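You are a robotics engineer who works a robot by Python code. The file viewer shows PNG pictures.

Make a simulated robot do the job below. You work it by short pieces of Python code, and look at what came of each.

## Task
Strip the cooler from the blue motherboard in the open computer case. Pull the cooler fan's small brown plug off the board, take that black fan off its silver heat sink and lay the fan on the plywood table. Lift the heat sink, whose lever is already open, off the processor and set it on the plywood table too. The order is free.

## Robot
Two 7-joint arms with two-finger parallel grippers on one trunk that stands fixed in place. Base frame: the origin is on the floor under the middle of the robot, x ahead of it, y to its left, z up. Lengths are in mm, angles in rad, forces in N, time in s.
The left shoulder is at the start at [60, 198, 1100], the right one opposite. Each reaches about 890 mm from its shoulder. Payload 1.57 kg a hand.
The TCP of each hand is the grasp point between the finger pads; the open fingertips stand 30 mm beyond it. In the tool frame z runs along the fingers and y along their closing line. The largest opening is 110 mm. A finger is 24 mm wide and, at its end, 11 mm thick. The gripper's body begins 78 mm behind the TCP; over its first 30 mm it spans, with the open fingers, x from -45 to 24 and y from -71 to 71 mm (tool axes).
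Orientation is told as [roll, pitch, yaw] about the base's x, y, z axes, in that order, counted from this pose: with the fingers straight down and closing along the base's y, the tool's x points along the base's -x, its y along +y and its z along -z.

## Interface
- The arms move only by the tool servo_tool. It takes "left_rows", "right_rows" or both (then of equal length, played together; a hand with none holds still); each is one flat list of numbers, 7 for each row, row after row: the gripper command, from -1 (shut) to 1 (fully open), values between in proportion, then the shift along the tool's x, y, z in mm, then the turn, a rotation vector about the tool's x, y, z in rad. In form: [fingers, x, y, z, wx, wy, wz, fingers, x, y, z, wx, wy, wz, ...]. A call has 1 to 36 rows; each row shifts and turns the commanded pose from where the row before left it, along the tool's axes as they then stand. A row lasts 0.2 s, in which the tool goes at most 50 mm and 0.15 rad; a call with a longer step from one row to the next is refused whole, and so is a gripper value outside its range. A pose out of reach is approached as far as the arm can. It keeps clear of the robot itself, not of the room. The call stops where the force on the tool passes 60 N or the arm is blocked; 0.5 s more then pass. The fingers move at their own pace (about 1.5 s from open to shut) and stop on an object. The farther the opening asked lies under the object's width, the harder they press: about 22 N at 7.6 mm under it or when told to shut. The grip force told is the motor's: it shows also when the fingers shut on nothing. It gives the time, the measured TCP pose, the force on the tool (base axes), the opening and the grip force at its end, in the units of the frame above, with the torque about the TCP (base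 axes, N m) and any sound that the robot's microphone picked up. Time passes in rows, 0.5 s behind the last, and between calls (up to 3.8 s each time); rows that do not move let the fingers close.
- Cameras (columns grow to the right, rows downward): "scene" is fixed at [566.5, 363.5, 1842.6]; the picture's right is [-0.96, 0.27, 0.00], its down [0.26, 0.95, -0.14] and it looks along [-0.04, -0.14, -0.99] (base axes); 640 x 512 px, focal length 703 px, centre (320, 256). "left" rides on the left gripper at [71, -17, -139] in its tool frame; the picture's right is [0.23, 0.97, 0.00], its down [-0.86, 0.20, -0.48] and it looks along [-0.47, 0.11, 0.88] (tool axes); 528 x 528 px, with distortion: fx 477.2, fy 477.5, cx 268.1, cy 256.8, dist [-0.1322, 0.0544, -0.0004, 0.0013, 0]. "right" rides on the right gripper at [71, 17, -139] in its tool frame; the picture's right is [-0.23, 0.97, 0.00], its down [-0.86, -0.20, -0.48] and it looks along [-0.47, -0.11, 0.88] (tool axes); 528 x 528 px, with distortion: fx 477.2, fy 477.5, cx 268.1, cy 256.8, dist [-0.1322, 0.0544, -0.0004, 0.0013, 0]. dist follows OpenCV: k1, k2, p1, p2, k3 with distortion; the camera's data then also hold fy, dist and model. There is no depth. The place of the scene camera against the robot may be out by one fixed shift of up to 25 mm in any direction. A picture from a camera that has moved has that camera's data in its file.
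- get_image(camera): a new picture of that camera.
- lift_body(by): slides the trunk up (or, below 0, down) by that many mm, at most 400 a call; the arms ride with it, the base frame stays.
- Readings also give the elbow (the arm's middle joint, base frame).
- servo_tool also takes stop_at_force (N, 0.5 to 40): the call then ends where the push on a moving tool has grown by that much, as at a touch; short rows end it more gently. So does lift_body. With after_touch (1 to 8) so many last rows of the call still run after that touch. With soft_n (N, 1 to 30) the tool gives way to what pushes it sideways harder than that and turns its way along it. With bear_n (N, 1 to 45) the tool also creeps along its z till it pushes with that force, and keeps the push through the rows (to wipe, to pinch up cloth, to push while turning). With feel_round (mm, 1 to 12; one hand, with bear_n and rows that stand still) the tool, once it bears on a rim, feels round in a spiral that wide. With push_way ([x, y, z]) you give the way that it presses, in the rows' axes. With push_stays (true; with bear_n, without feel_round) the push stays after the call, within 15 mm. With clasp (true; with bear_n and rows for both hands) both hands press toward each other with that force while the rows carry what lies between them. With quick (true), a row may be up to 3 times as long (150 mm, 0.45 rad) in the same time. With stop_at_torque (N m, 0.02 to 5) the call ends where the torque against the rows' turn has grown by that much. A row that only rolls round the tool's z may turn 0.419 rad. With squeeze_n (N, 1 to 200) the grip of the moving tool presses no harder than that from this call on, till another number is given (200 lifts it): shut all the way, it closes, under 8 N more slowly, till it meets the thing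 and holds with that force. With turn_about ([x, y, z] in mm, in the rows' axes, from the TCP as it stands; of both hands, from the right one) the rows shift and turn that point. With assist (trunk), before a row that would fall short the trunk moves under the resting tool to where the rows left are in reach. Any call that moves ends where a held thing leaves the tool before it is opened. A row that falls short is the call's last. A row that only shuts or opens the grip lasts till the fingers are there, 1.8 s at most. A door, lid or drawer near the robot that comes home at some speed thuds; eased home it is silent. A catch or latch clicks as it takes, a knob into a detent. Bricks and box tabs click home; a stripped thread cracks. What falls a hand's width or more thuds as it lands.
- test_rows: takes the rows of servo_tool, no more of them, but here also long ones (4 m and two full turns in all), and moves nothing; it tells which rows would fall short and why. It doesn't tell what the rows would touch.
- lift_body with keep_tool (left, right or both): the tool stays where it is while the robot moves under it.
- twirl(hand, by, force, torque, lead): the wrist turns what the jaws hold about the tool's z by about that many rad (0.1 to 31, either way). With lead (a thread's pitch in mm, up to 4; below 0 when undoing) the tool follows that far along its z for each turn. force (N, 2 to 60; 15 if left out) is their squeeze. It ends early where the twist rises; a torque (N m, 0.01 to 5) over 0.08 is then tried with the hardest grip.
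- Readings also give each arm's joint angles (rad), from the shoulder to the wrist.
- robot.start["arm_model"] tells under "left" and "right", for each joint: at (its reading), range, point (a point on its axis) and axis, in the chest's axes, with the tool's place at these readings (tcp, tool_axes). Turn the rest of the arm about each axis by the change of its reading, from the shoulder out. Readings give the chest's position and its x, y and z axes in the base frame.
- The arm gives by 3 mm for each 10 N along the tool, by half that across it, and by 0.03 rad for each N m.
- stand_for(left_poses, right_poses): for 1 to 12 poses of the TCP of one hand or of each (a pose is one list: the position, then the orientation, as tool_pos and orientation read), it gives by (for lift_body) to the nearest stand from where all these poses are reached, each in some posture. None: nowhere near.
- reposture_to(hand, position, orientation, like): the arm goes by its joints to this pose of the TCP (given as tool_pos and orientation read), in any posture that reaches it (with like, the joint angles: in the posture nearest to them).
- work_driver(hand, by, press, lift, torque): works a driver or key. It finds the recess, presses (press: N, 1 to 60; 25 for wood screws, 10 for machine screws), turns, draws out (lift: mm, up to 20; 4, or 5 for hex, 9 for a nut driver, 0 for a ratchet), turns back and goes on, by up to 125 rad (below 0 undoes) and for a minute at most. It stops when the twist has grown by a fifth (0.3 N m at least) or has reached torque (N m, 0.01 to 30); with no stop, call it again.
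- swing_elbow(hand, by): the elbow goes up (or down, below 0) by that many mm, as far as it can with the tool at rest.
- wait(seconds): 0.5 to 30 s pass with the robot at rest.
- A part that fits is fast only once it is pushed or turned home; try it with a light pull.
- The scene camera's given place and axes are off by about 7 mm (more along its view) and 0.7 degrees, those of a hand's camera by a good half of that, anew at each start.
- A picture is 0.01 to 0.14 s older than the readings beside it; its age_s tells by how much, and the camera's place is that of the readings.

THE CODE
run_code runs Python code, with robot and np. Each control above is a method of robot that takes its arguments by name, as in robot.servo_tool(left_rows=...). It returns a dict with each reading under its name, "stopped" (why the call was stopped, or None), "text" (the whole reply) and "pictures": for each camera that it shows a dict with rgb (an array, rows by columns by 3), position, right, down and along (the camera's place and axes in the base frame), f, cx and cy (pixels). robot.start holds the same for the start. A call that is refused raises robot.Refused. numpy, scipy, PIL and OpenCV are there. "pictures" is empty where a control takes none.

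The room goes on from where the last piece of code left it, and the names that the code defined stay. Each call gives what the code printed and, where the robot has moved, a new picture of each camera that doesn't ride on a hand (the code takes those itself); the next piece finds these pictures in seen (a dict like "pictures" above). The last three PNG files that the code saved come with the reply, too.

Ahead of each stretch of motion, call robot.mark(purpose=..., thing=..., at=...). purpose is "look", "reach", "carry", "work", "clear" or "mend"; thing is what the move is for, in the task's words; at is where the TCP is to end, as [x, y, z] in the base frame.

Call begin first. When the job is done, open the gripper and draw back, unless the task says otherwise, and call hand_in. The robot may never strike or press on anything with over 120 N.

Request:
begin()

```text
The code runs in /workdir/runs/start0.
t: 0.0
left_tool_pos: [278.6, 368.3, 1140.0]
left_orientation: [-0.001, 0.0, 0.0]
left_force: [-0.4, -0.1, -0.7]
left_torque: [0.02, 0.0, -0.03]
left_width: 110.1
left_gripper_force: 0.2
left_joint angles: [1.066, -0.576, 0.476, 2.051, -0.028, 1.403, -0.628]
left_elbow: [6.9, 171.0, 1405.9]
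right_tool_pos: [390.2, 7.1, 1140.1]
right_orientation: [0.0, -0.001, 0.001]
right_force: [0.1, -1.1, 0.3]
right_torque: [0.02, 0.0, 0.06]
right_width: 110.1
right_gripper_force: 0.0
right_joint angles: [-1.138, 0.29, -0.499, 1.691, -0.143, 1.407, 0.681]
right_elbow: [125.0, -199.8, 1404.3]
trunk travel left (down, up): [-548.0, 42.0]
chest position: [0.0, 1.1, 1099.9]
chest axes: [[1.0, 0.0004, -0.0007], [-0.0004, 1.0, -0.0005], [0.0007, 0.0005, 1.0]]
at 0 s; pictures: scene
```

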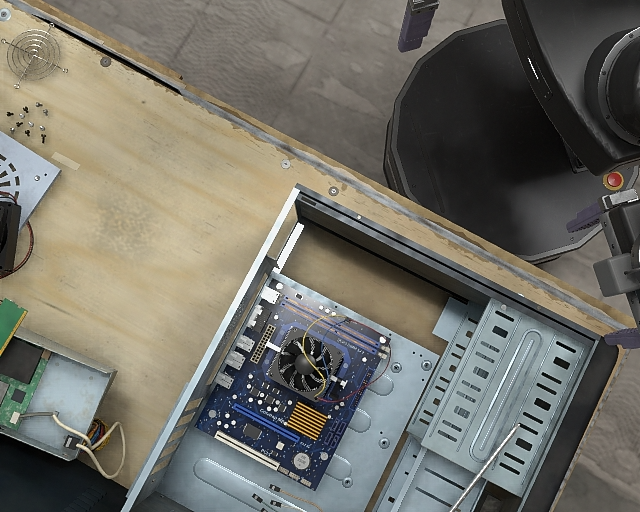

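```python
from PIL import Image
import cv2
print(robot.start.keys())
print({k:v for k,v in robot.start.items() if k not in('pictures','text')})
S=robot.start['pictures']['scene']
print({k:v for k,v in S.items() if k!='rgb'})
im=Image.fromarray(S['rgb'])
im.crop((230,270,430,450)).resize((1200,1080),Image.BICUBIC).save('s.png')
for c in ['left','right']:
    r=robot.get_image(camera=c)
    p=r['pictures'][c]
    print({k:v for k,v in p.items() if k!='rgb'})
    Image.fromarray(p['rgb']).resize((1056,1056),Image.BICUBIC).save(c+'.png')
    globals()[c+'0']=p
```

```text
dict_keys(['stopped', 'text', 't', 'left_tool_pos', 'left_orientation', 'left_force', 'left_torque', 'left_width', 'left_gripper_force', 'left_joint angles', 'left_elbow', 'right_tool_pos', 'right_orientation', 'right_force', 'right_torque', 'right_width', 'right_gripper_force', 'right_joint angles', 'right_elbow', 'trunk travel left (down, up)', 'chest position', 'chest axes', 'pictures', 'arm_model'])
{'stopped': None, 't': 0.0, 'left_tool_pos': [278.6, 368.3, 1140.0], 'left_orientation': [-0.001, 0.0, 0.0], 'left_force': [-0.4, -0.1, -0.7], 'left_torque': [0.02, 0.0, -0.03], 'left_width': 110.1, 'left_gripper_force': 0.2, 'left_joint angles': [1.066, -0.576, 0.476, 2.051, -0.028, 1.403, -0.628], 'left_elbow': [6.9, 171.0, 1405.9], 'right_tool_pos': [390.2, 7.1, 1140.1], 'right_orientation': [0.0, -0.001, 0.001], 'right_force': [0.1, -1.1, 0.3], 'right_torque': [0.02, 0.0, 0.06], 'right_width': 110.1, 'right_gripper_force': 0.0, 'right_joint angles': [-1.138, 0.29, -0.499, 1.691, -0.143, 1.407, 0.681], 'right_elbow': [125.0, -199.8, 1404.3], 'trunk travel left (down, up)': [-548.0, 42.0], 'chest position': [0.0, 1.1, 1099.9], 'chest axes': [[1.0, 0.0004, -0.0007], [-0.0004, 1.0, -0.0005], [0.0007, 0.0005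, 1.0]], 'arm_model': {'left': {'at': [1.06605, -0.57613, 0.47647, 2.05076, -0.02862, 1.40324, -0.62849], 'range': [[-2.25147, 2.25147], [-1.46608, 2.05949], [-2.56563, 2.56563], [0.03491, 2.56563], [-2.86234, 2.86234], [-1.41372, 1.41372], [-3.00197, 3.00197]], 'point': [[59.3, 142.9, -150.2], [59.2, 197.8, 0.4], [34.8, 183.0, 88.3], [5.4, 168.9, 304.4], [95.1, 235.4, 322.2], [276.8, 367.5, 284.4], [276.8, 367.6, 214.4]], 'axis': [[-0.0007, 0.3424, 0.9396], [-0.8752, 0.4544, -0.1662], [0.2641, 0.1608, -0.951], [-0.5918, 0.8056, -0.0281], [-0.7975, -0.58, 0.1659], [-0.5882, 0.8087, 0.0002], [-0.0006, -0.0007, 1.0]], 'slides': [False, False, False, False, False, False, False], 'tcp': [276.9, 367.7, 41.4], 'tool_axes': [[-1.0, -0.0003, -0.0006], [-0.0003, 1.0, 0.0007], [0.0006, 0.0007, -1.0]]}, 'right': {'at': [-1.13813, 0.2906, -0.49882, 1.69192, -0.14242, 1.40708, 0.67998], 'range': [[-2.25147, 2.25147], [-1.46608, 2.05949], [-2.56563, 2.56563], [0.03491, 2.56563], [-2.86234, 2.86234], [-1.41372, 1.41372], [-3.00197, 3.00197]], 'point': [[59.3, -144.0, -150.4], [59.2, -199.0, 0.2], [70.3, -206.9, 91.6], [124.4, -202.9, 303.3], [214.3, -136.7, 321.3], [389.0, 4.8, 284.5], [389.1, 4.9, 214.5]], 'axis': [[0.0007, 0.3434, -0.9392], [-0.908, 0.3937, 0.1433], [0.1194, -0.0847, 0.9892], [-0.6052, 0.7837, 0.1402], [0.7669, 0.6211, -0.1615], [-0.6294, 0.7771, 0.0002], [0.0011, 0.0011, -1.0]], 'slides': [False, False, False, False, False, False, False], 'tcp': [389.3, 5.1, 41.5], 'tool_axes': [[-1.0, -0.0007, -0.0011], [-0.0007, 1.0, 0.0011], [0.0011, 0.0011, -1.0]]}}}
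{'position': array([ 566.5,  363.5, 1842.6]), 'right': array([-0.9638,  0.2668,  0.    ]), 'down': array([ 0.2641,  0.9539, -0.1429]), 'along': array([-0.0381, -0.1377, -0.9897]), 'f': 703.4, 'cx': 320.0, 'cy': 256.0, 'age_s': 0.103}
{'position': array([ 206.4,  352.3, 1278.6]), 'right': array([-2.267e-01,  9.740e-01,  2.000e-04]), 'down': array([0.8558, 0.1991, 0.4774]), 'along': array([ 0.4649,  0.1084, -0.8787]), 'f': 477.2, 'cx': 268.1, 'cy': 256.8, 'fy': 477.5, 'dist': array([-0.1322,  0.0544, -0.0004,  0.0013,  0.    ]), 'model': 'radial', 'age_s': 0.079}
{'position': array([ 320.1,   22.5, 1279.5]), 'right': array([ 0.2269,  0.9739, -0.0014]), 'down': array([ 0.8555, -0.1987,  0.4782]), 'along': array([ 0.4655, -0.1097, -0.8782]), 'f': 477.2, 'cx': 268.1, 'cy': 256.8, 'fy': 477.5, 'dist': array([-0.1322,  0.0544, -0.0004,  0.0013,  0.    ]), 'model': 'radial', 'age_s': 0.104}
at 0 s; pictures: s.png, left.png, right.png
```

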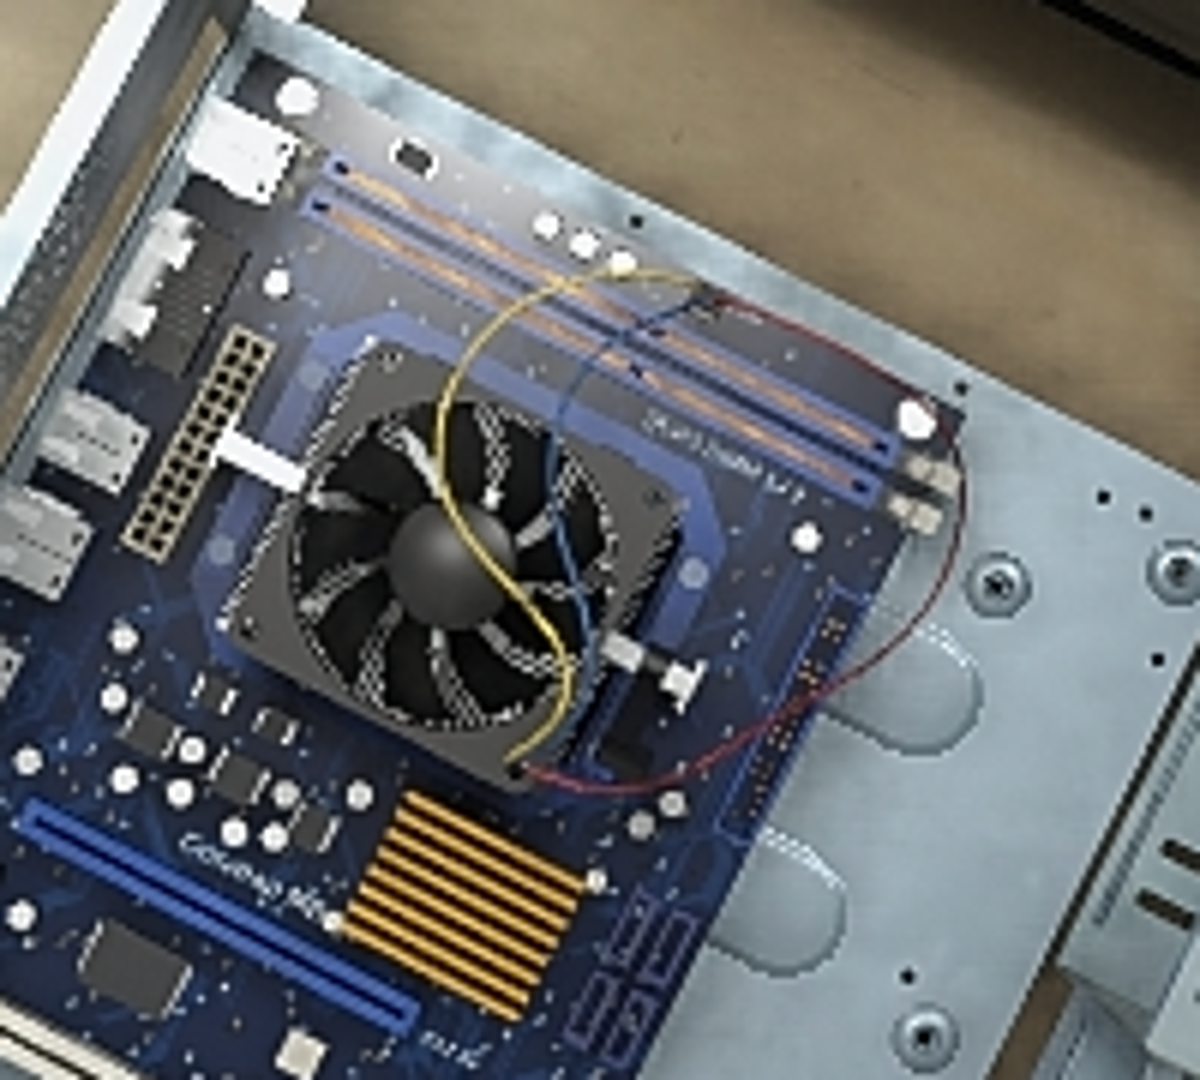

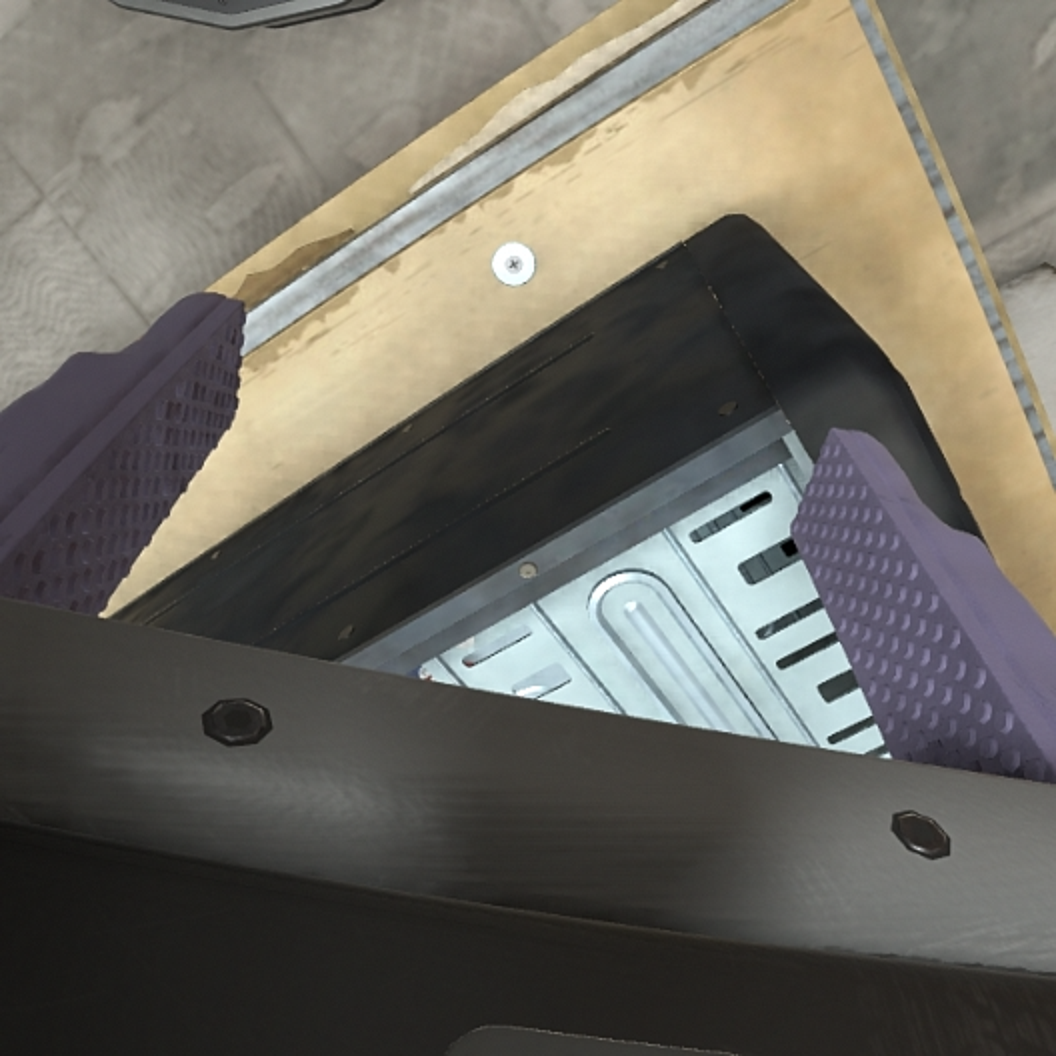

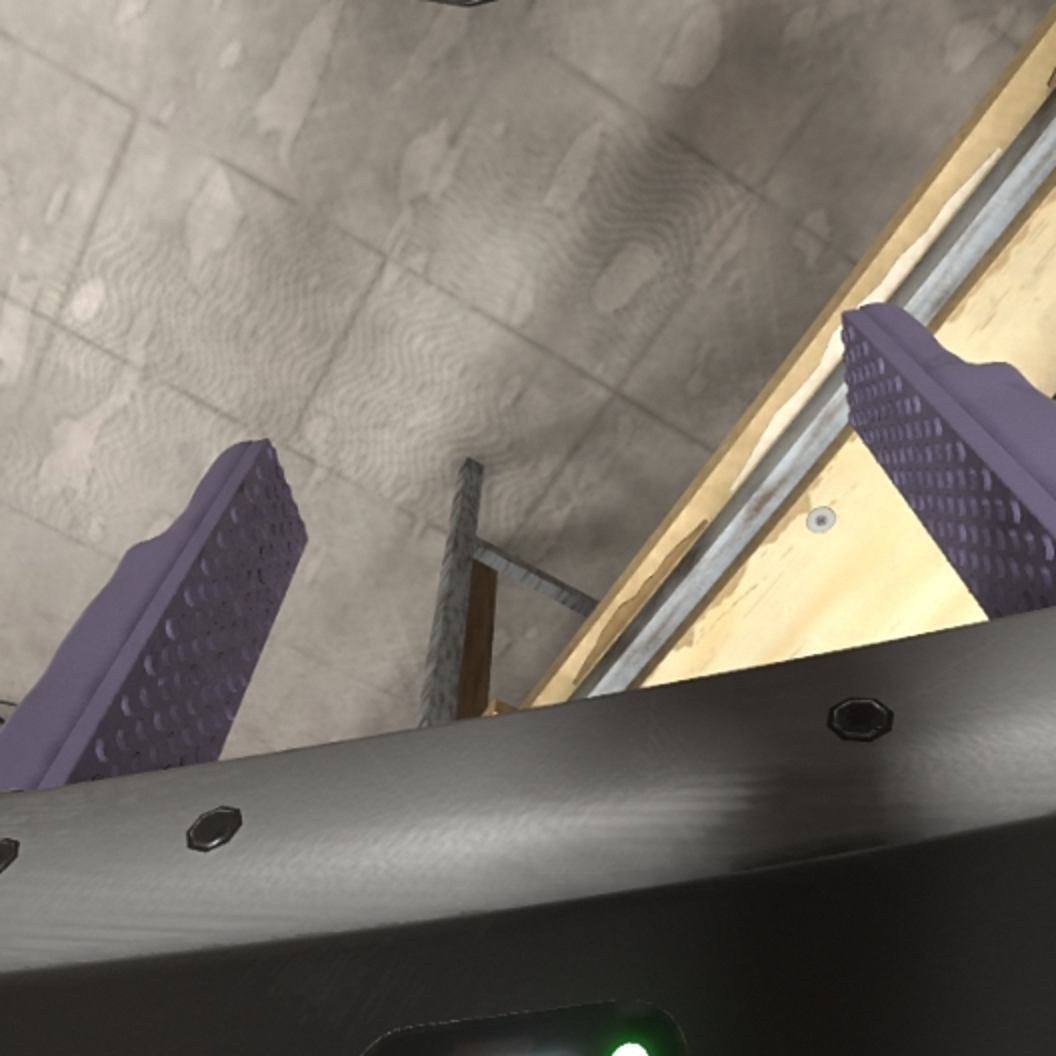

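```python
from scipy.spatial.transform import Rotation as Rot
def ray(p,u,v):
    if 'dist' in p:
        K=np.array([[p['f'],0,p['cx']],[0,p['fy'],p['cy']],[0,0,1]])
        x,y=cv2.undistortPoints(np.array([[[u,v]]],float),K,np.array(p['dist']))[0,0]
    else:
        x,y=(u-p['cx'])/p['f'],(v-p['cy'])/p['f']
    d=np.array(p['right'])*x+np.array(p['down'])*y+np.array(p['along'])
    return np.array(p['position'],float),d/np.linalg.norm(d)
def onz(p,u,v,z):
    o,d=ray(p,u,v); return o+d*(z-o[2])/d[2]
def proj(p,P):
    q=np.array(P,float)-p['position']
    x,y,z=q@p['right'],q@p['down'],q@p['along']
    x/=z;y/=z
    if 'dist' in p:
        k1,k2,p1,p2,k3=p['dist'];r2=x*x+y*y
        s=1+k1*r2+k2*r2*r2+k3*r2**3
        x,y=x*s+2*p1*x*y+p2*(r2+2*x*x),y*s+p1*(r2+2*y*y)+2*p2*x*y
        return np.array([p['f']*x+p['cx'],p['fy']*y+p['cy']])
    return np.array([p['f']*x+p['cx'],p['f']*y+p['cy']])
def tri(*obs):
    A=np.zeros((3,3));b=np.zeros(3);R=[]
    for p,u,v in obs:
        o,d=ray(p,u,v);M=np.eye(3)-np.outer(d,d);A+=M;b+=M@o;R.append((o,M))
    X=np.linalg.solve(A,b)
    return X.round(1),[round(float(np.linalg.norm(M@(X-o))),1) for o,M in R]
np.set_printoptions(suppress=True,precision=3)
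for uv in [(286,164),(333,190),(105,62)]:
    print(uv,tri((S,*uv),(right0,410,260)))
acc=[robot.get_image(camera='scene')['pictures']['scene']['rgb'].astype(float) for i in range(8)]
Sa=dict(S);Sa['rgb']=np.mean(acc,0).astype(np.uint8)
def crop(p,box,s,name):
    im=Image.fromarray(p['rgb']).crop(box); im.resize((im.width*s,im.height*s),Image.BICUBIC).save(name)
crop(Sa,(0,0,640,512),2,'a.png')
crop(Sa,(320,295,380,345),16,'b.png')
crop(Sa,(440,260,640,420),6,'c.png')
```

```text
(286, 164) (array([542.7,  99.2, 916.1]), [1.8, 1.8])
(333, 190) (array([510.3, 124.2, 933.9]), [37.1, 37.1])
(105, 62) (array([ 615.8,   28.1, 1013.8]), [127.8, 127.8])
at 0 s; pictures: a.png, b.png, c.png
```

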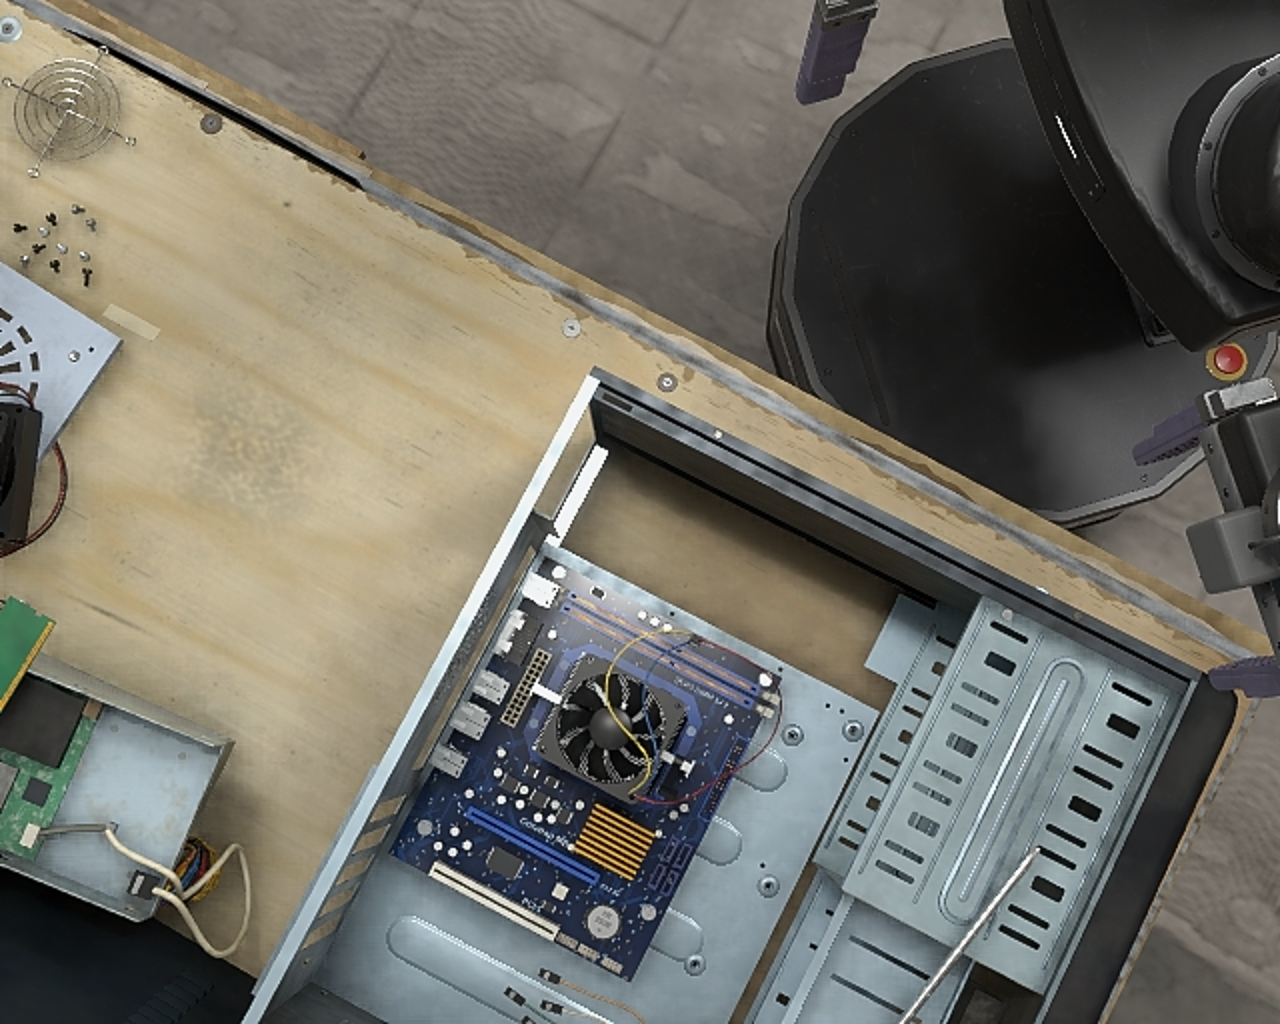

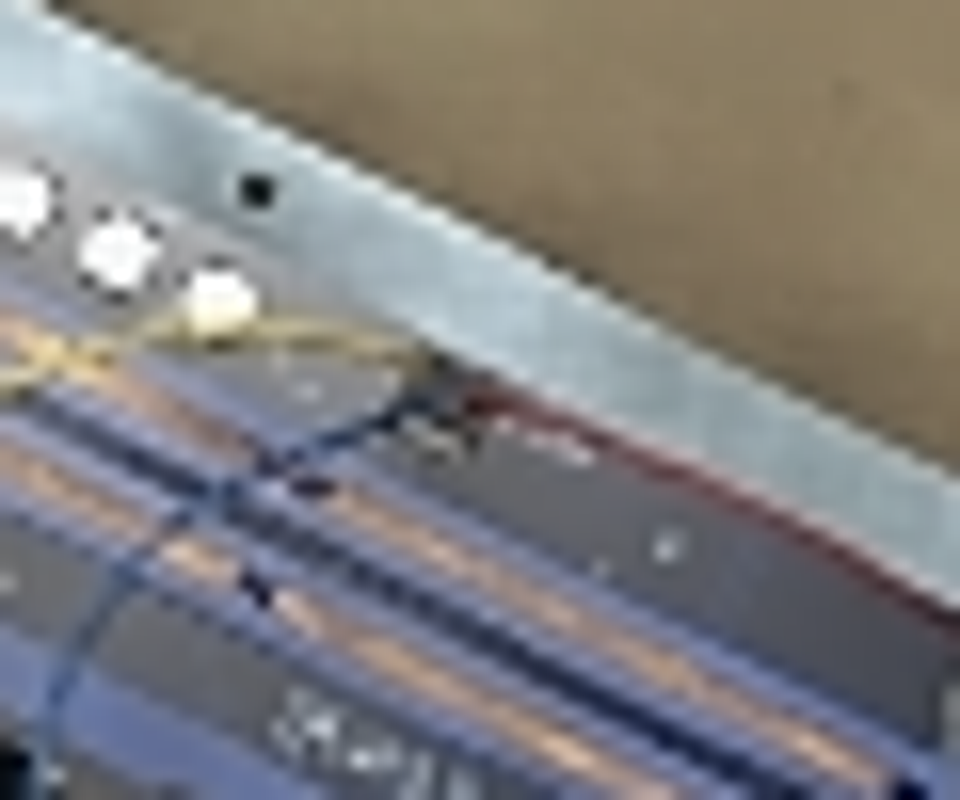

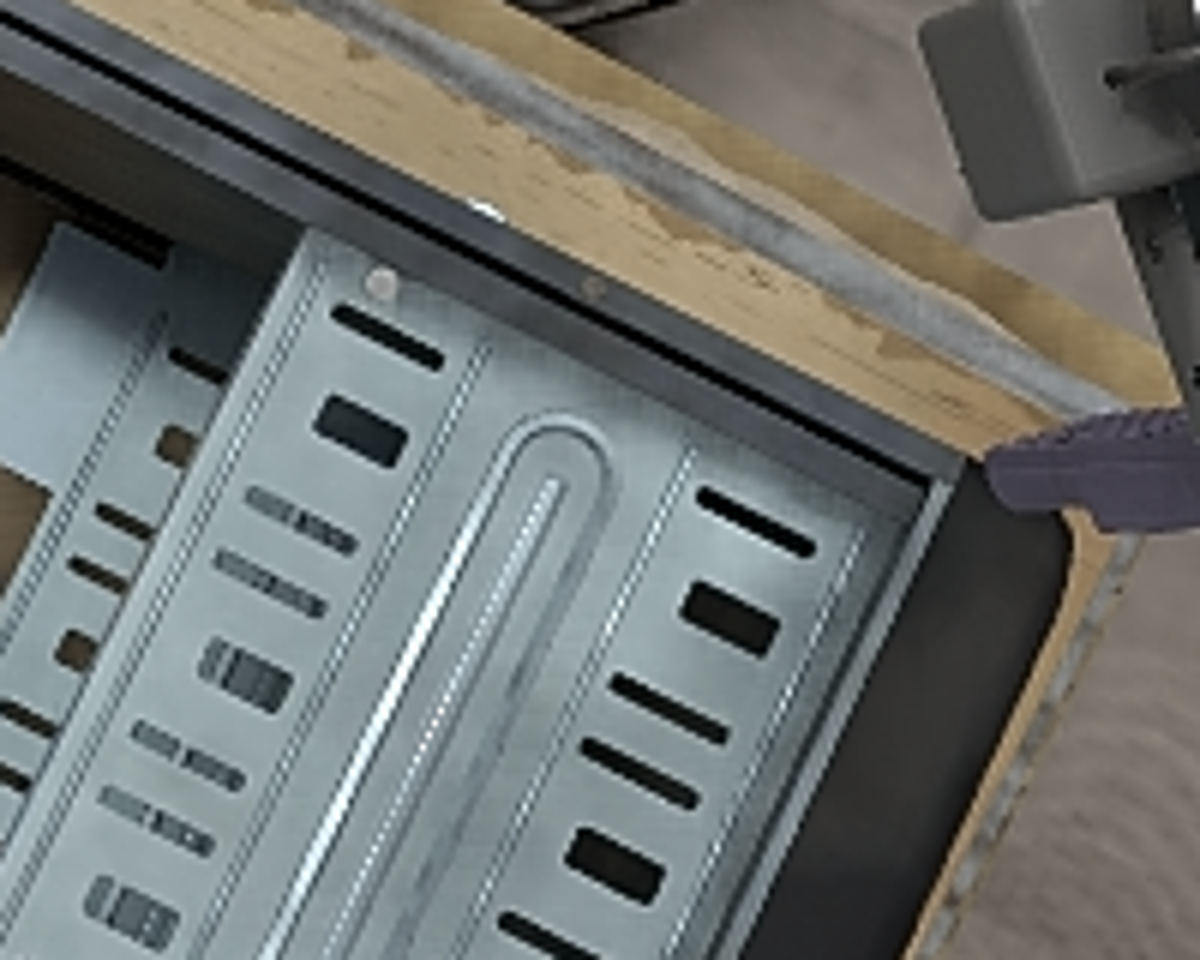

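```python
print('washer',tri((S,520.5,297),(left0,257,132)))
print('rivet',tri((S,538.8,308),(left0,264,285.5)))
print('slot end',tri((S,440+812/6,260+549/6),(left0,769/2,497/2)))
print('rim corner',tri((S,440+965/6,260+458/6),(left0,780/2,408/2)))
for z in (900,920,940):
    print(z,'plug',onz(S,347.5,320,z+10),'fan',onz(S,305.5,364,z+60))
    c=[onz(S,230+u/6,270+v/6,z+60) for u,v in [(378,335),(690,490),(535,795),(222,640)]]
    print(np.array(c),[np.linalg.norm(c[i]-c[i-1]) for i in range(4)])
for z in (1060,1080):
    print([onz(S,u/2,v/2,z) for u,v in [(593,368),(1200,672),(250,1020),(985,597),(845,888)]])
```

```text
washer (array([292.7, 360.9, 924.8]), [3.0, 3.0])
rivet (array([ 325. ,  376.7, 1084.3]), [1.2, 1.2])
slot end (array([ 297.8,  431.5, 1073.2]), [0.5, 0.5])
rim corner (array([ 270.9,  422.1, 1085.4]), [0.1, 0.1])
900 plug [518.367 325.853 910.   ] fan [585.971 366.346 960.   ]
[[588.581 316.694 960.   ]
 [534.633 364.828 960.   ]
 [582.124 416.013 960.   ]
 [635.967 368.579 960.   ]] [np.float64(70.26773651857604), np.float64(72.30012445896273), np.float64(69.82374100346294), np.float64(71.75731292319608)]
920 plug [519.399 326.66  930.   ] fan [585.53  366.281 980.   ]
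[[588.081 317.755 980.   ]
 [535.355 364.798 980.   ]
 [581.77  414.823 980.   ]
 [634.393 368.464 980.   ]] [np.float64(68.67544699855394), np.float64(70.66178037423661), np.float64(68.24151256468066), np.float64(70.13126912253452)]
940 plug [520.432 327.468 950.   ] fan [ 585.089  366.217 1000.   ]
[[ 587.58   318.815 1000.   ]
 [ 536.077  364.768 1000.   ]
 [ 581.416  413.634 1000.   ]
 [ 632.819  368.349 1000.   ]] [np.float64(67.08315747853187), np.float64(69.02343628951057), np.float64(66.65928412589847), np.float64(68.50522532187291)]
[array([ 540.067,  167.459, 1060.   ]), array([ 261.754,  423.399, 1060.   ]), array([ 810.348,  463.302, 1060.   ]), array([ 363.858,  352.027, 1060.   ]), array([ 484.304,  482.372, 1060.   ])]
[array([ 540.743,  172.469, 1080.   ]), array([ 269.542,  421.868, 1080.   ]), array([ 804.117,  460.751, 1080.   ]), array([ 369.037,  352.321, 1080.   ]), array([ 486.405,  479.334, 1080.   ])]
at 0 s; pictures: none, as the robot has not moved
```

```python
for P in [(278.6,368.3+55,1110),(278.6,368.3-55,1110),(390.2,7.1+55,1110)]:
    print(P,proj(S,P))
R0=np.diag([-1.,1,-1])
def Rof(o): return Rot.from_euler('xyz',o).as_matrix()@R0
state=dict(robot.start)
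def gw(w): return float(np.clip(w/55-1,-1,1))
def rows_from(poses,hand='left',start=None):
    p,R=start if start else (np.array(state[hand+'_tool_pos'],float),Rof(state[hand+'_orientation']))
    out=[]
    for q,Q,w in poses:
        out+=[gw(w),*(R.T@(q-p)),*Rot.from_matrix(R.T@Q).as_rotvec()]
        p,R=q,Q
    return [float(x) for x in out]
from scipy.interpolate import PchipInterpolator
def path(wps,w,hand='left',step=32,rstep=0.10,n=None,rnd=25):
    # wps: list of (pos, rpy); rounded polyline, eased
    P=[np.array(state[hand+'_tool_pos'],float)]+[np.array(a,float) for a,b in wps]
    O=[np.array(state[hand+'_orientation'],float)]+[np.array(b,float) for a,b in wps]
    k=step/rstep
    X=np.array([np.r_[p,o*k] for p,o in zip(P,O)])
    pts=[X[0]]
    for i in range(1,len(X)-1):
        a,b,c=X[i-1],X[i],X[i+1]
        la,lc=np.linalg.norm((a-b)[:3]),np.linalg.norm((c-b)[:3])
        s=b+(a-b)*min(.5,rnd/max(la,1e-6));e=b+(c-b)*min(.5,rnd/max(lc,1e-6))
        for t in np.linspace(0,1,12): pts.append((1-t)**2*s+2*t*(1-t)*b+t*t*e)
    pts.append(X[-1]);pts=np.array(pts)
    d=np.diff(pts,axis=0);L=np.r_[0,np.cumsum(np.maximum(np.linalg.norm(d[:,:3],axis=1),np.linalg.norm(d[:,3:],axis=1))+1e-9)]
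    if n is None: n=int(np.ceil(L[-1]/step))+2
    v=np.minimum(np.minimum(np.arange(1,n+1),np.arange(n,0,-1))/3,1);s=np.cumsum(v)/v.sum()*L[-1]
    Y=np.array([np.interp(s,L,pts[:,j]) for j in range(6)]).T
    return [(y[:3],Rof(y[3:]/k),w) for y in Y]
def show(r,hand='left'):
    print('stopped',r['stopped'],'t',r.get('t'),{k[len(hand)+1:]:r[k] for k in r if k.startswith(hand+'_')},{k:r[k] for k in r if 'sound' in k or 'mean' in k})
def run(poses,hand='left',**kw):
    global state
    r=robot.servo_tool(**{hand+'_rows':rows_from(poses,hand)},**kw)
    state={**state,**r};show(r,hand);return r
def pic(c='left',n=4):
    ps=[robot.get_image(camera=c)['pictures'][c] for i in range(n)]
    p=dict(ps[-1]);p['rgb']=np.mean([q['rgb'].astype(float) for q in ps],0).round().astype(np.uint8);return p
YAW=-0.744
ps=path([((519,330,1145),(0,0,YAW))],40)
print(len(ps),robot.test_rows(left_rows=rows_from(ps))['text'])
print(robot.stand_for(left_poses=[[519,327,955,0,0,YAW],[519,327,955,0,0,YAW-1.571],[585,366,990,0,0,YAW],[585,366,1200,0,0,YAW],[700,130,945,0,0,YAW],[760,230,945,0,0,YAW],[700,130,1250,0,0,YAW]])['text'])
crop(Sa,(550,170,640,360),6,'c.png');crop(Sa,(380,0,460,70),8,'b.png')
```

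```text
(278.6, 423.3, 1110) [603.6   338.826]
(278.6, 313.3, 1110) [570.031 237.792]
(390.2, 62.1, 1110) [401.417  47.349]
10 left hand would fall short: row 8, 10 (row 8: joint 6 at its end (1 is at the shoulder); short by 31.0 mm and 0.087 rad; no clear posture reaches the last pose from here; it does with the tool turned by [0.262, 0.017, 0.0] rad about the base axes; with assist the robot looks for a place from which the rows are in reach)
by: None
at 0 s; pictures: scene, c.png, b.png
```

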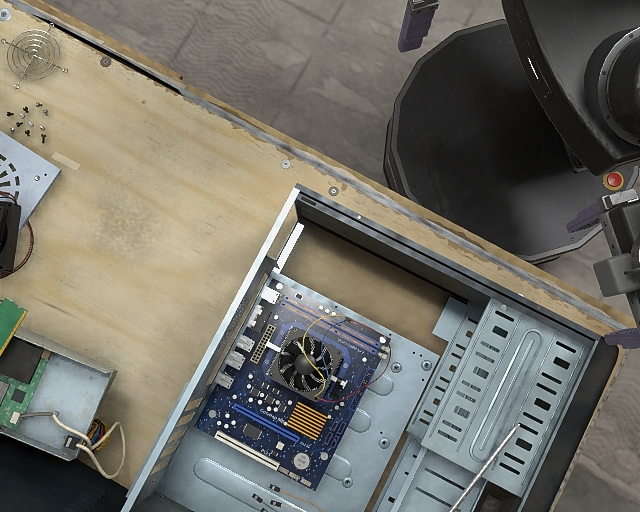

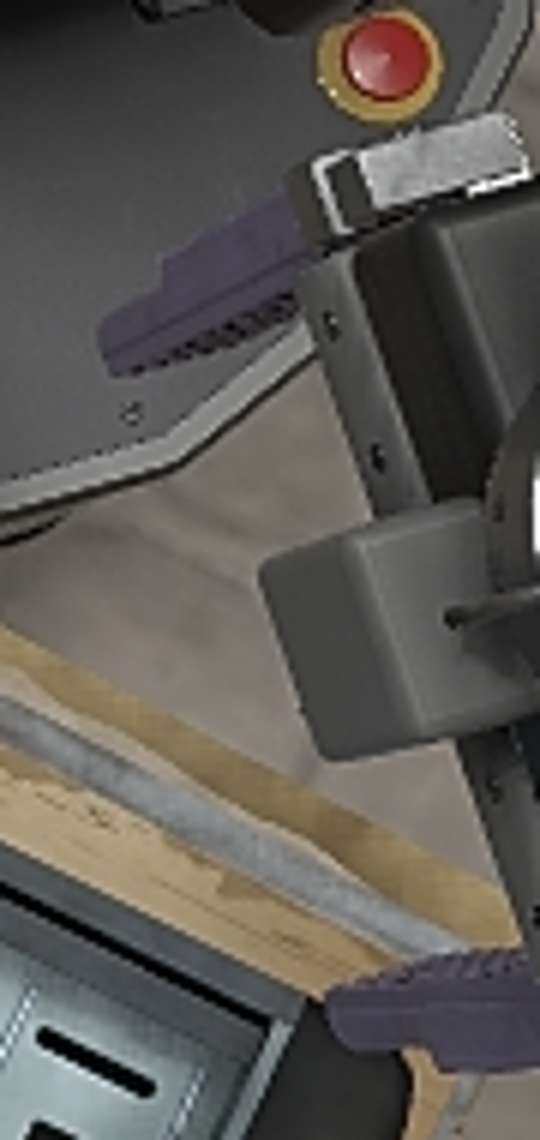

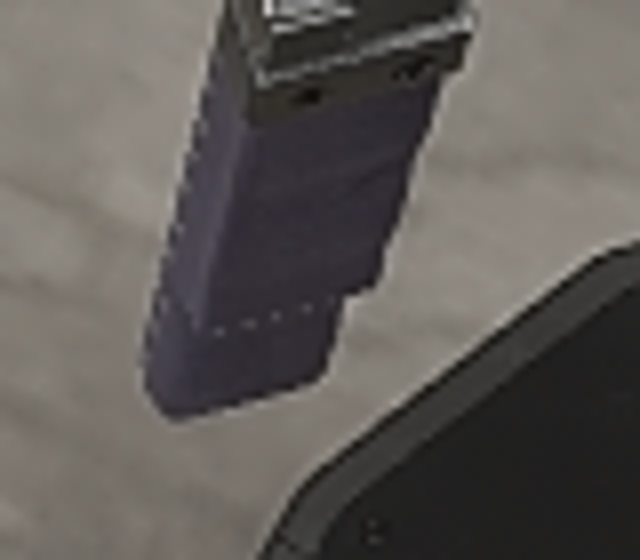

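```python
from scipy.optimize import least_squares
AM=robot.start['arm_model']
def fk(q,hand='left',chest=(0,1.1,1099.9),allp=False):
    m=AM[hand];R=np.eye(3);t=np.zeros(3);pts=[]
    for i in range(7):
        a=np.array(m['axis'][i]);p=np.array(m['point'][i])
        pts.append(R@p+t+chest)
        Ri=Rot.from_rotvec(a/np.linalg.norm(a)*(q[i]-m['at'][i])).as_matrix()
        t=t+R@(p-Ri@p);R=R@Ri
    P=R@np.array(m['tcp'])+t+chest;Q=R@np.array(m['tool_axes']).T
    return (P,Q,np.array(pts)) if allp else (P,Q)
def ik(P,Q,hand='left',dz=0,q0=None):
    m=AM[hand];lo,hi=np.array(m['range']).T
    q0=np.array(m['at'] if q0 is None else q0);q0=np.clip(q0,lo+1e-3,hi-1e-3)
    def f(q):
        p,R=fk(q,hand,np.array([0,1.1,1099.9+dz]));return np.r_[p-P,300*Rot.from_matrix(R@Q.T).as_rotvec(),0.5*(q-q0)]
    s=least_squares(f,q0,bounds=(lo,hi));return s.x,np.linalg.norm(s.fun[:6])
for hand in ('left','right'):
  for xy in [(400,350),(519,327),(585,366),(640,270),(600,225),(700,130),(760,230),(640,130)]:
    out=[]
    for dz in (0,40):
        zs=[z for z in range(940,1240,20) if ik(np.array([*xy,z]),Rof((0,0,YAW)),hand,dz)[1]<1]
        out.append((min(zs),max(zs)) if zs else None)
    print(hand,xy,out)
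```

```text
left (400, 350) [(940, 1140), (940, 1180)]
left (519, 327) [(940, 1100), (940, 1140)]
left (585, 366) [(940, 1060), (940, 1100)]
left (640, 270) [(940, 1020), (940, 1060)]
left (600, 225) [(940, 1060), (940, 1100)]
left (700, 130) [None, None]
left (760, 230) [None, None]
left (640, 130) [(940, 1020), (940, 1060)]
right (400, 350) [None, None]
right (519, 327) [None, None]
right (585, 366) [None, None]
right (640, 270) [None, None]
right (600, 225) [None, None]
right (700, 130) [None, None]
right (760, 230) [None, None]
right (640, 130) [None, None]
at 0 s; pictures: none, as the robot has not moved
```

```python
robot.mark(purpose='reach',thing="cooler fan's small brown plug",at=[521,331,1110])
r=robot.lift_body(by=40);state={**state,**r};show(r);print(r['chest position'],r['trunk travel left (down, up)'])
ps=path([((450,340,1160),(0,0,YAW*0.75)),((521,331,1110),(0,0,YAW))],40,rnd=60)
t=robot.test_rows(left_rows=rows_from(ps));print(len(ps),t)
```

```text
stopped None t 1.1 {'tool_pos': [278.6, 369.3, 1180.7], 'orientation': [-0.003, 0.002, 0.0], 'force': [1.0, 0.1, 0.1], 'torque': [0.01, -0.03, -0.01], 'width': 110.1, 'gripper_force': 0.1, 'joint angles': [1.066, -0.576, 0.476, 2.051, -0.028, 1.403, -0.628], 'elbow': [7.7, 169.3, 1444.2]} {}
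[1.0, 1.0, 1139.9] [-588.0, 2.0]
11 {'stopped': None, 'text': 'every row is in reach', 'every row is in reach': '', 'pictures': {}}
at 1 s; pictures: scene
```

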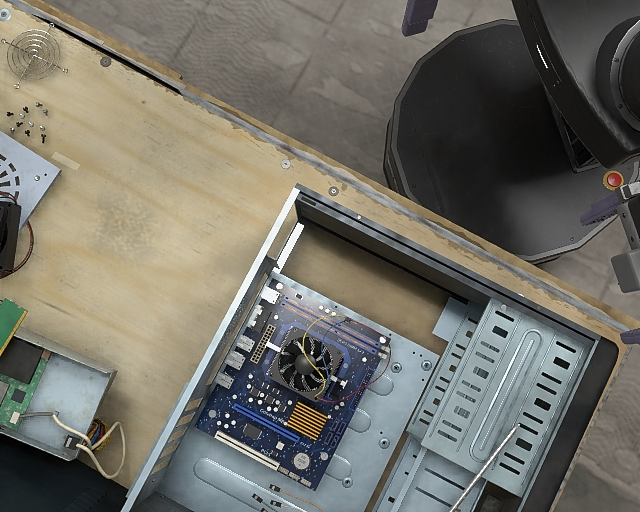

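```python
r=run(ps)
L1=pic();crop(L1,(0,0,528,400),3,'a.png')
```

```text
stopped None t 4.3 {'tool_pos': [522.7, 329.6, 1110.5], 'orientation': [0.001, -0.002, -0.74], 'force': [-0.6, -0.2, -0.2], 'torque': [-0.02, -0.01, 0.02], 'width': 39.7, 'gripper_force': 0.0, 'joint angles': [0.592, 0.358, 0.628, 1.482, -0.567, 1.395, -0.625], 'elbow': [181.6, 350.6, 1385.1]} {}
at 4 s; pictures: scene, a.png
```

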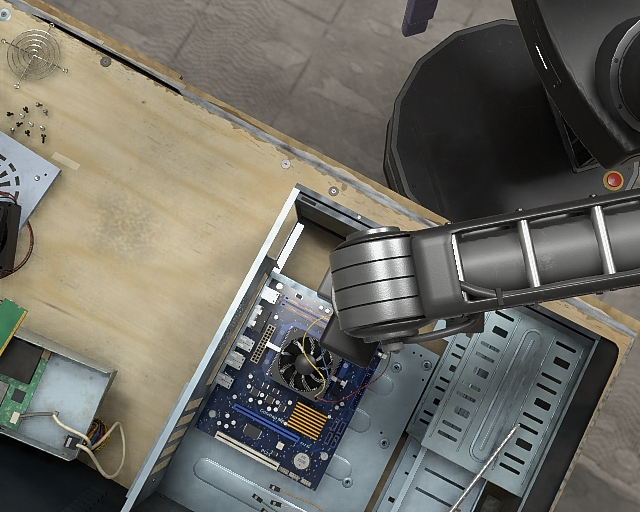

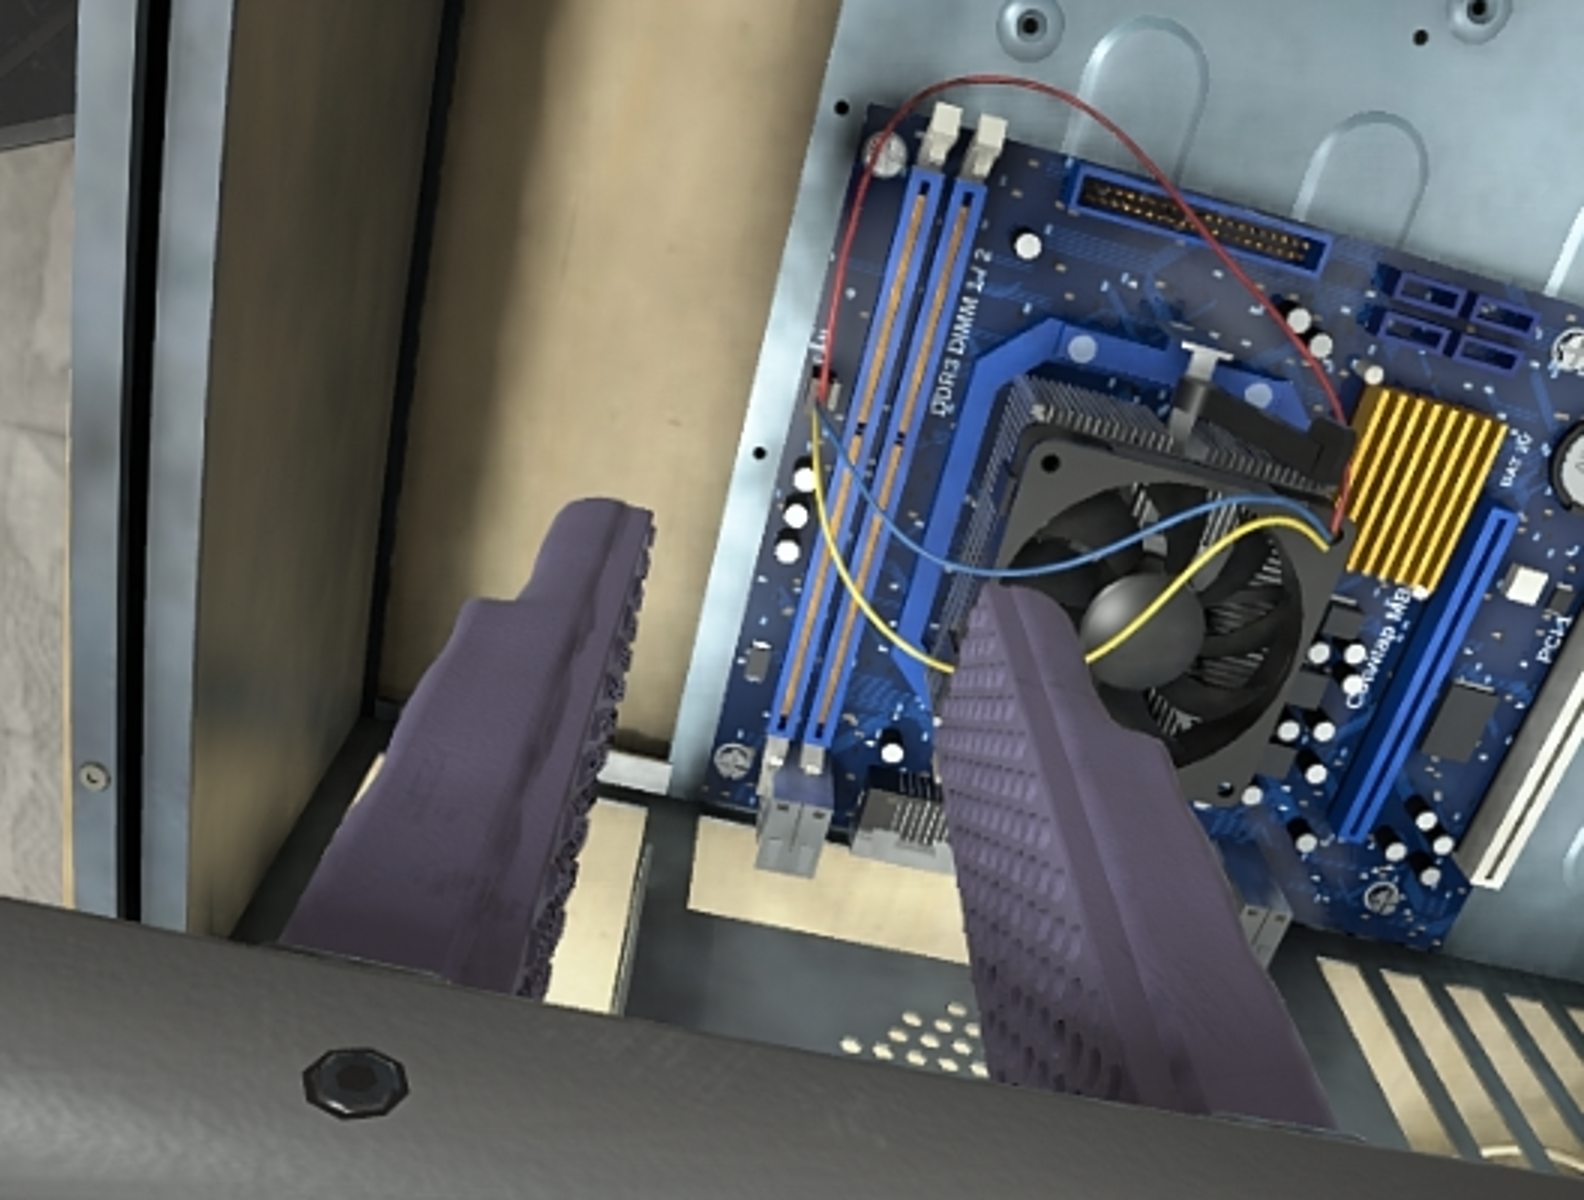

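```python
def s6(u,v): return (S,230+u/6-.5,270+v/6-.5)
def l3(p,u,v): return (p,u/3-.5,v/3-.5)
O=np.array([540.7,172.5,0]);U=np.array([-np.cos(YAW),-np.sin(YAW),0]);V=np.array([-np.sin(YAW),np.cos(YAW),0]);Z=np.array([0,0,1.])
def uv(P): P=np.array(P)-O;return np.array([P@U,P@V,P[2]]).round(1)
def xyz(u,v,z): return O+u*U+v*V+z*Z
F={'hole1':((637,221),(759,453)),'hole2':((961,387),(842,107)),'hole3':((908,976),(1420,37)),'screw':((914,420),(884,155)),'screw2':((297,96),(735,761)),
'cap1':((622,262),(804,479)),'cap2':((584,243),(796,515)),'cap3':((546,225),(787,550)),'cap4':((807,537),(1027,246)),'cap5':((277,282),(891,752)),
'key1':((656,333),(860,429)),'key2':((637,371),(899,438)),'ramend1':((879,446),(924,187)),'ramend2':((861,486),(966,197)),
'fanA':((657,496),(1050,462)),'fanB':((517,770),(1337,540)),'fanC':((248,630),(1225,790)),'plug':((705,290),(818,402)),'clip':((692,686),(1206,350))}
for k,(a,b) in F.items():
    X,e=tri(s6(*a),l3(L1,*b));print(k,X,uv(X),e)
X,e=tri((S,359,217),l3(L1,93,776));print('rivet',X,uv(X),e)
for a in [(232,0),(188,900),(78,0),(72,900)]: print(uv(onz(*l3(L1,*a),1085)))
print(uv(state['left_tool_pos']))
crop(L1,(240,95,320,195),12,'a.png')
R1=pic('right');crop(R1,(0,0,528,528),2,'b.png')
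S1=pic('scene');crop(S1,(280,190,480,390),5,'c.png')
```

```text
hole1 [530.6 308.5 932.7] [ 99.5  93.2 932.7] [3.0, 3.0]
hole2 [474.8 360.9 958. ] [176.1  94.  958. ] [2.2, 2.2]
hole3 [518.4 472.2 939.5] [219.4 205.4 939.5] [1.0, 1.0]
screw [486.2 364.3 959.6] [170.  104.2 959.6] [1.7, 1.7]
screw2 [594.7 263.6 934.6] [ 22.  103.6 934.6] [3.7, 3.7]
cap1 [536.5 317.  949.8] [101.  103.5 949.8] [2.9, 2.9]
cap2 [543.2 311.1 947.8] [ 92.  103.7 947.8] [3.0, 3.0]
cap3 [549.9 305.  945.6] [ 83.  103.7 945.6] [3.0, 3.0]
cap4 [514.3 381.  962.3] [160.6 135.5 962.3] [1.2, 1.2]
cap5 [608.  301.1 943.3] [ 37.6 140.2 943.3] [2.8, 2.8]
key1 [533.2 333.  949.2] [114.2 113.  949.2] [2.5, 2.5]
key2 [539.1 339.5 949.4] [114.3 121.8 949.4] [2.3, 2.3]
ramend1 [494.9 367.8 962.4] [166.  112.7 962.4] [2.0, 2.0]
ramend2 [500.6 374.4 961.4] [166.2 121.4 961.4] [1.7, 1.7]
fanA [543.  365.4 998.4] [128.9 143.5 998.4] [2.0, 2.0]
fanB [583.9 408.3 995.9] [127.9 202.8 995.9] [0.7, 0.7]
fanC [628.6 368.7 989. ] [ 68.2 203.9 989. ] [1.6, 1.6]
plug [521.5 328.2 957.6] [119.6 101.6 957.6] [3.3, 3.3]
clip [545.7 402.7 974.7] [152.2 172.8 974.7] [0.7, 0.7]
rivet [ 487.   228.1 1076.6] [  77.2    4.5 1076.6] [3.8, 3.8]
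[ 180.8   25.8 1085. ]
[  64.6   25.6 1085. ]
[ 177.6    9.3 1085. ]
[  60.4    8.7 1085. ]
[ 119.6  103.4 1110.5]
at 4 s; pictures: a.png, b.png, c.png
```

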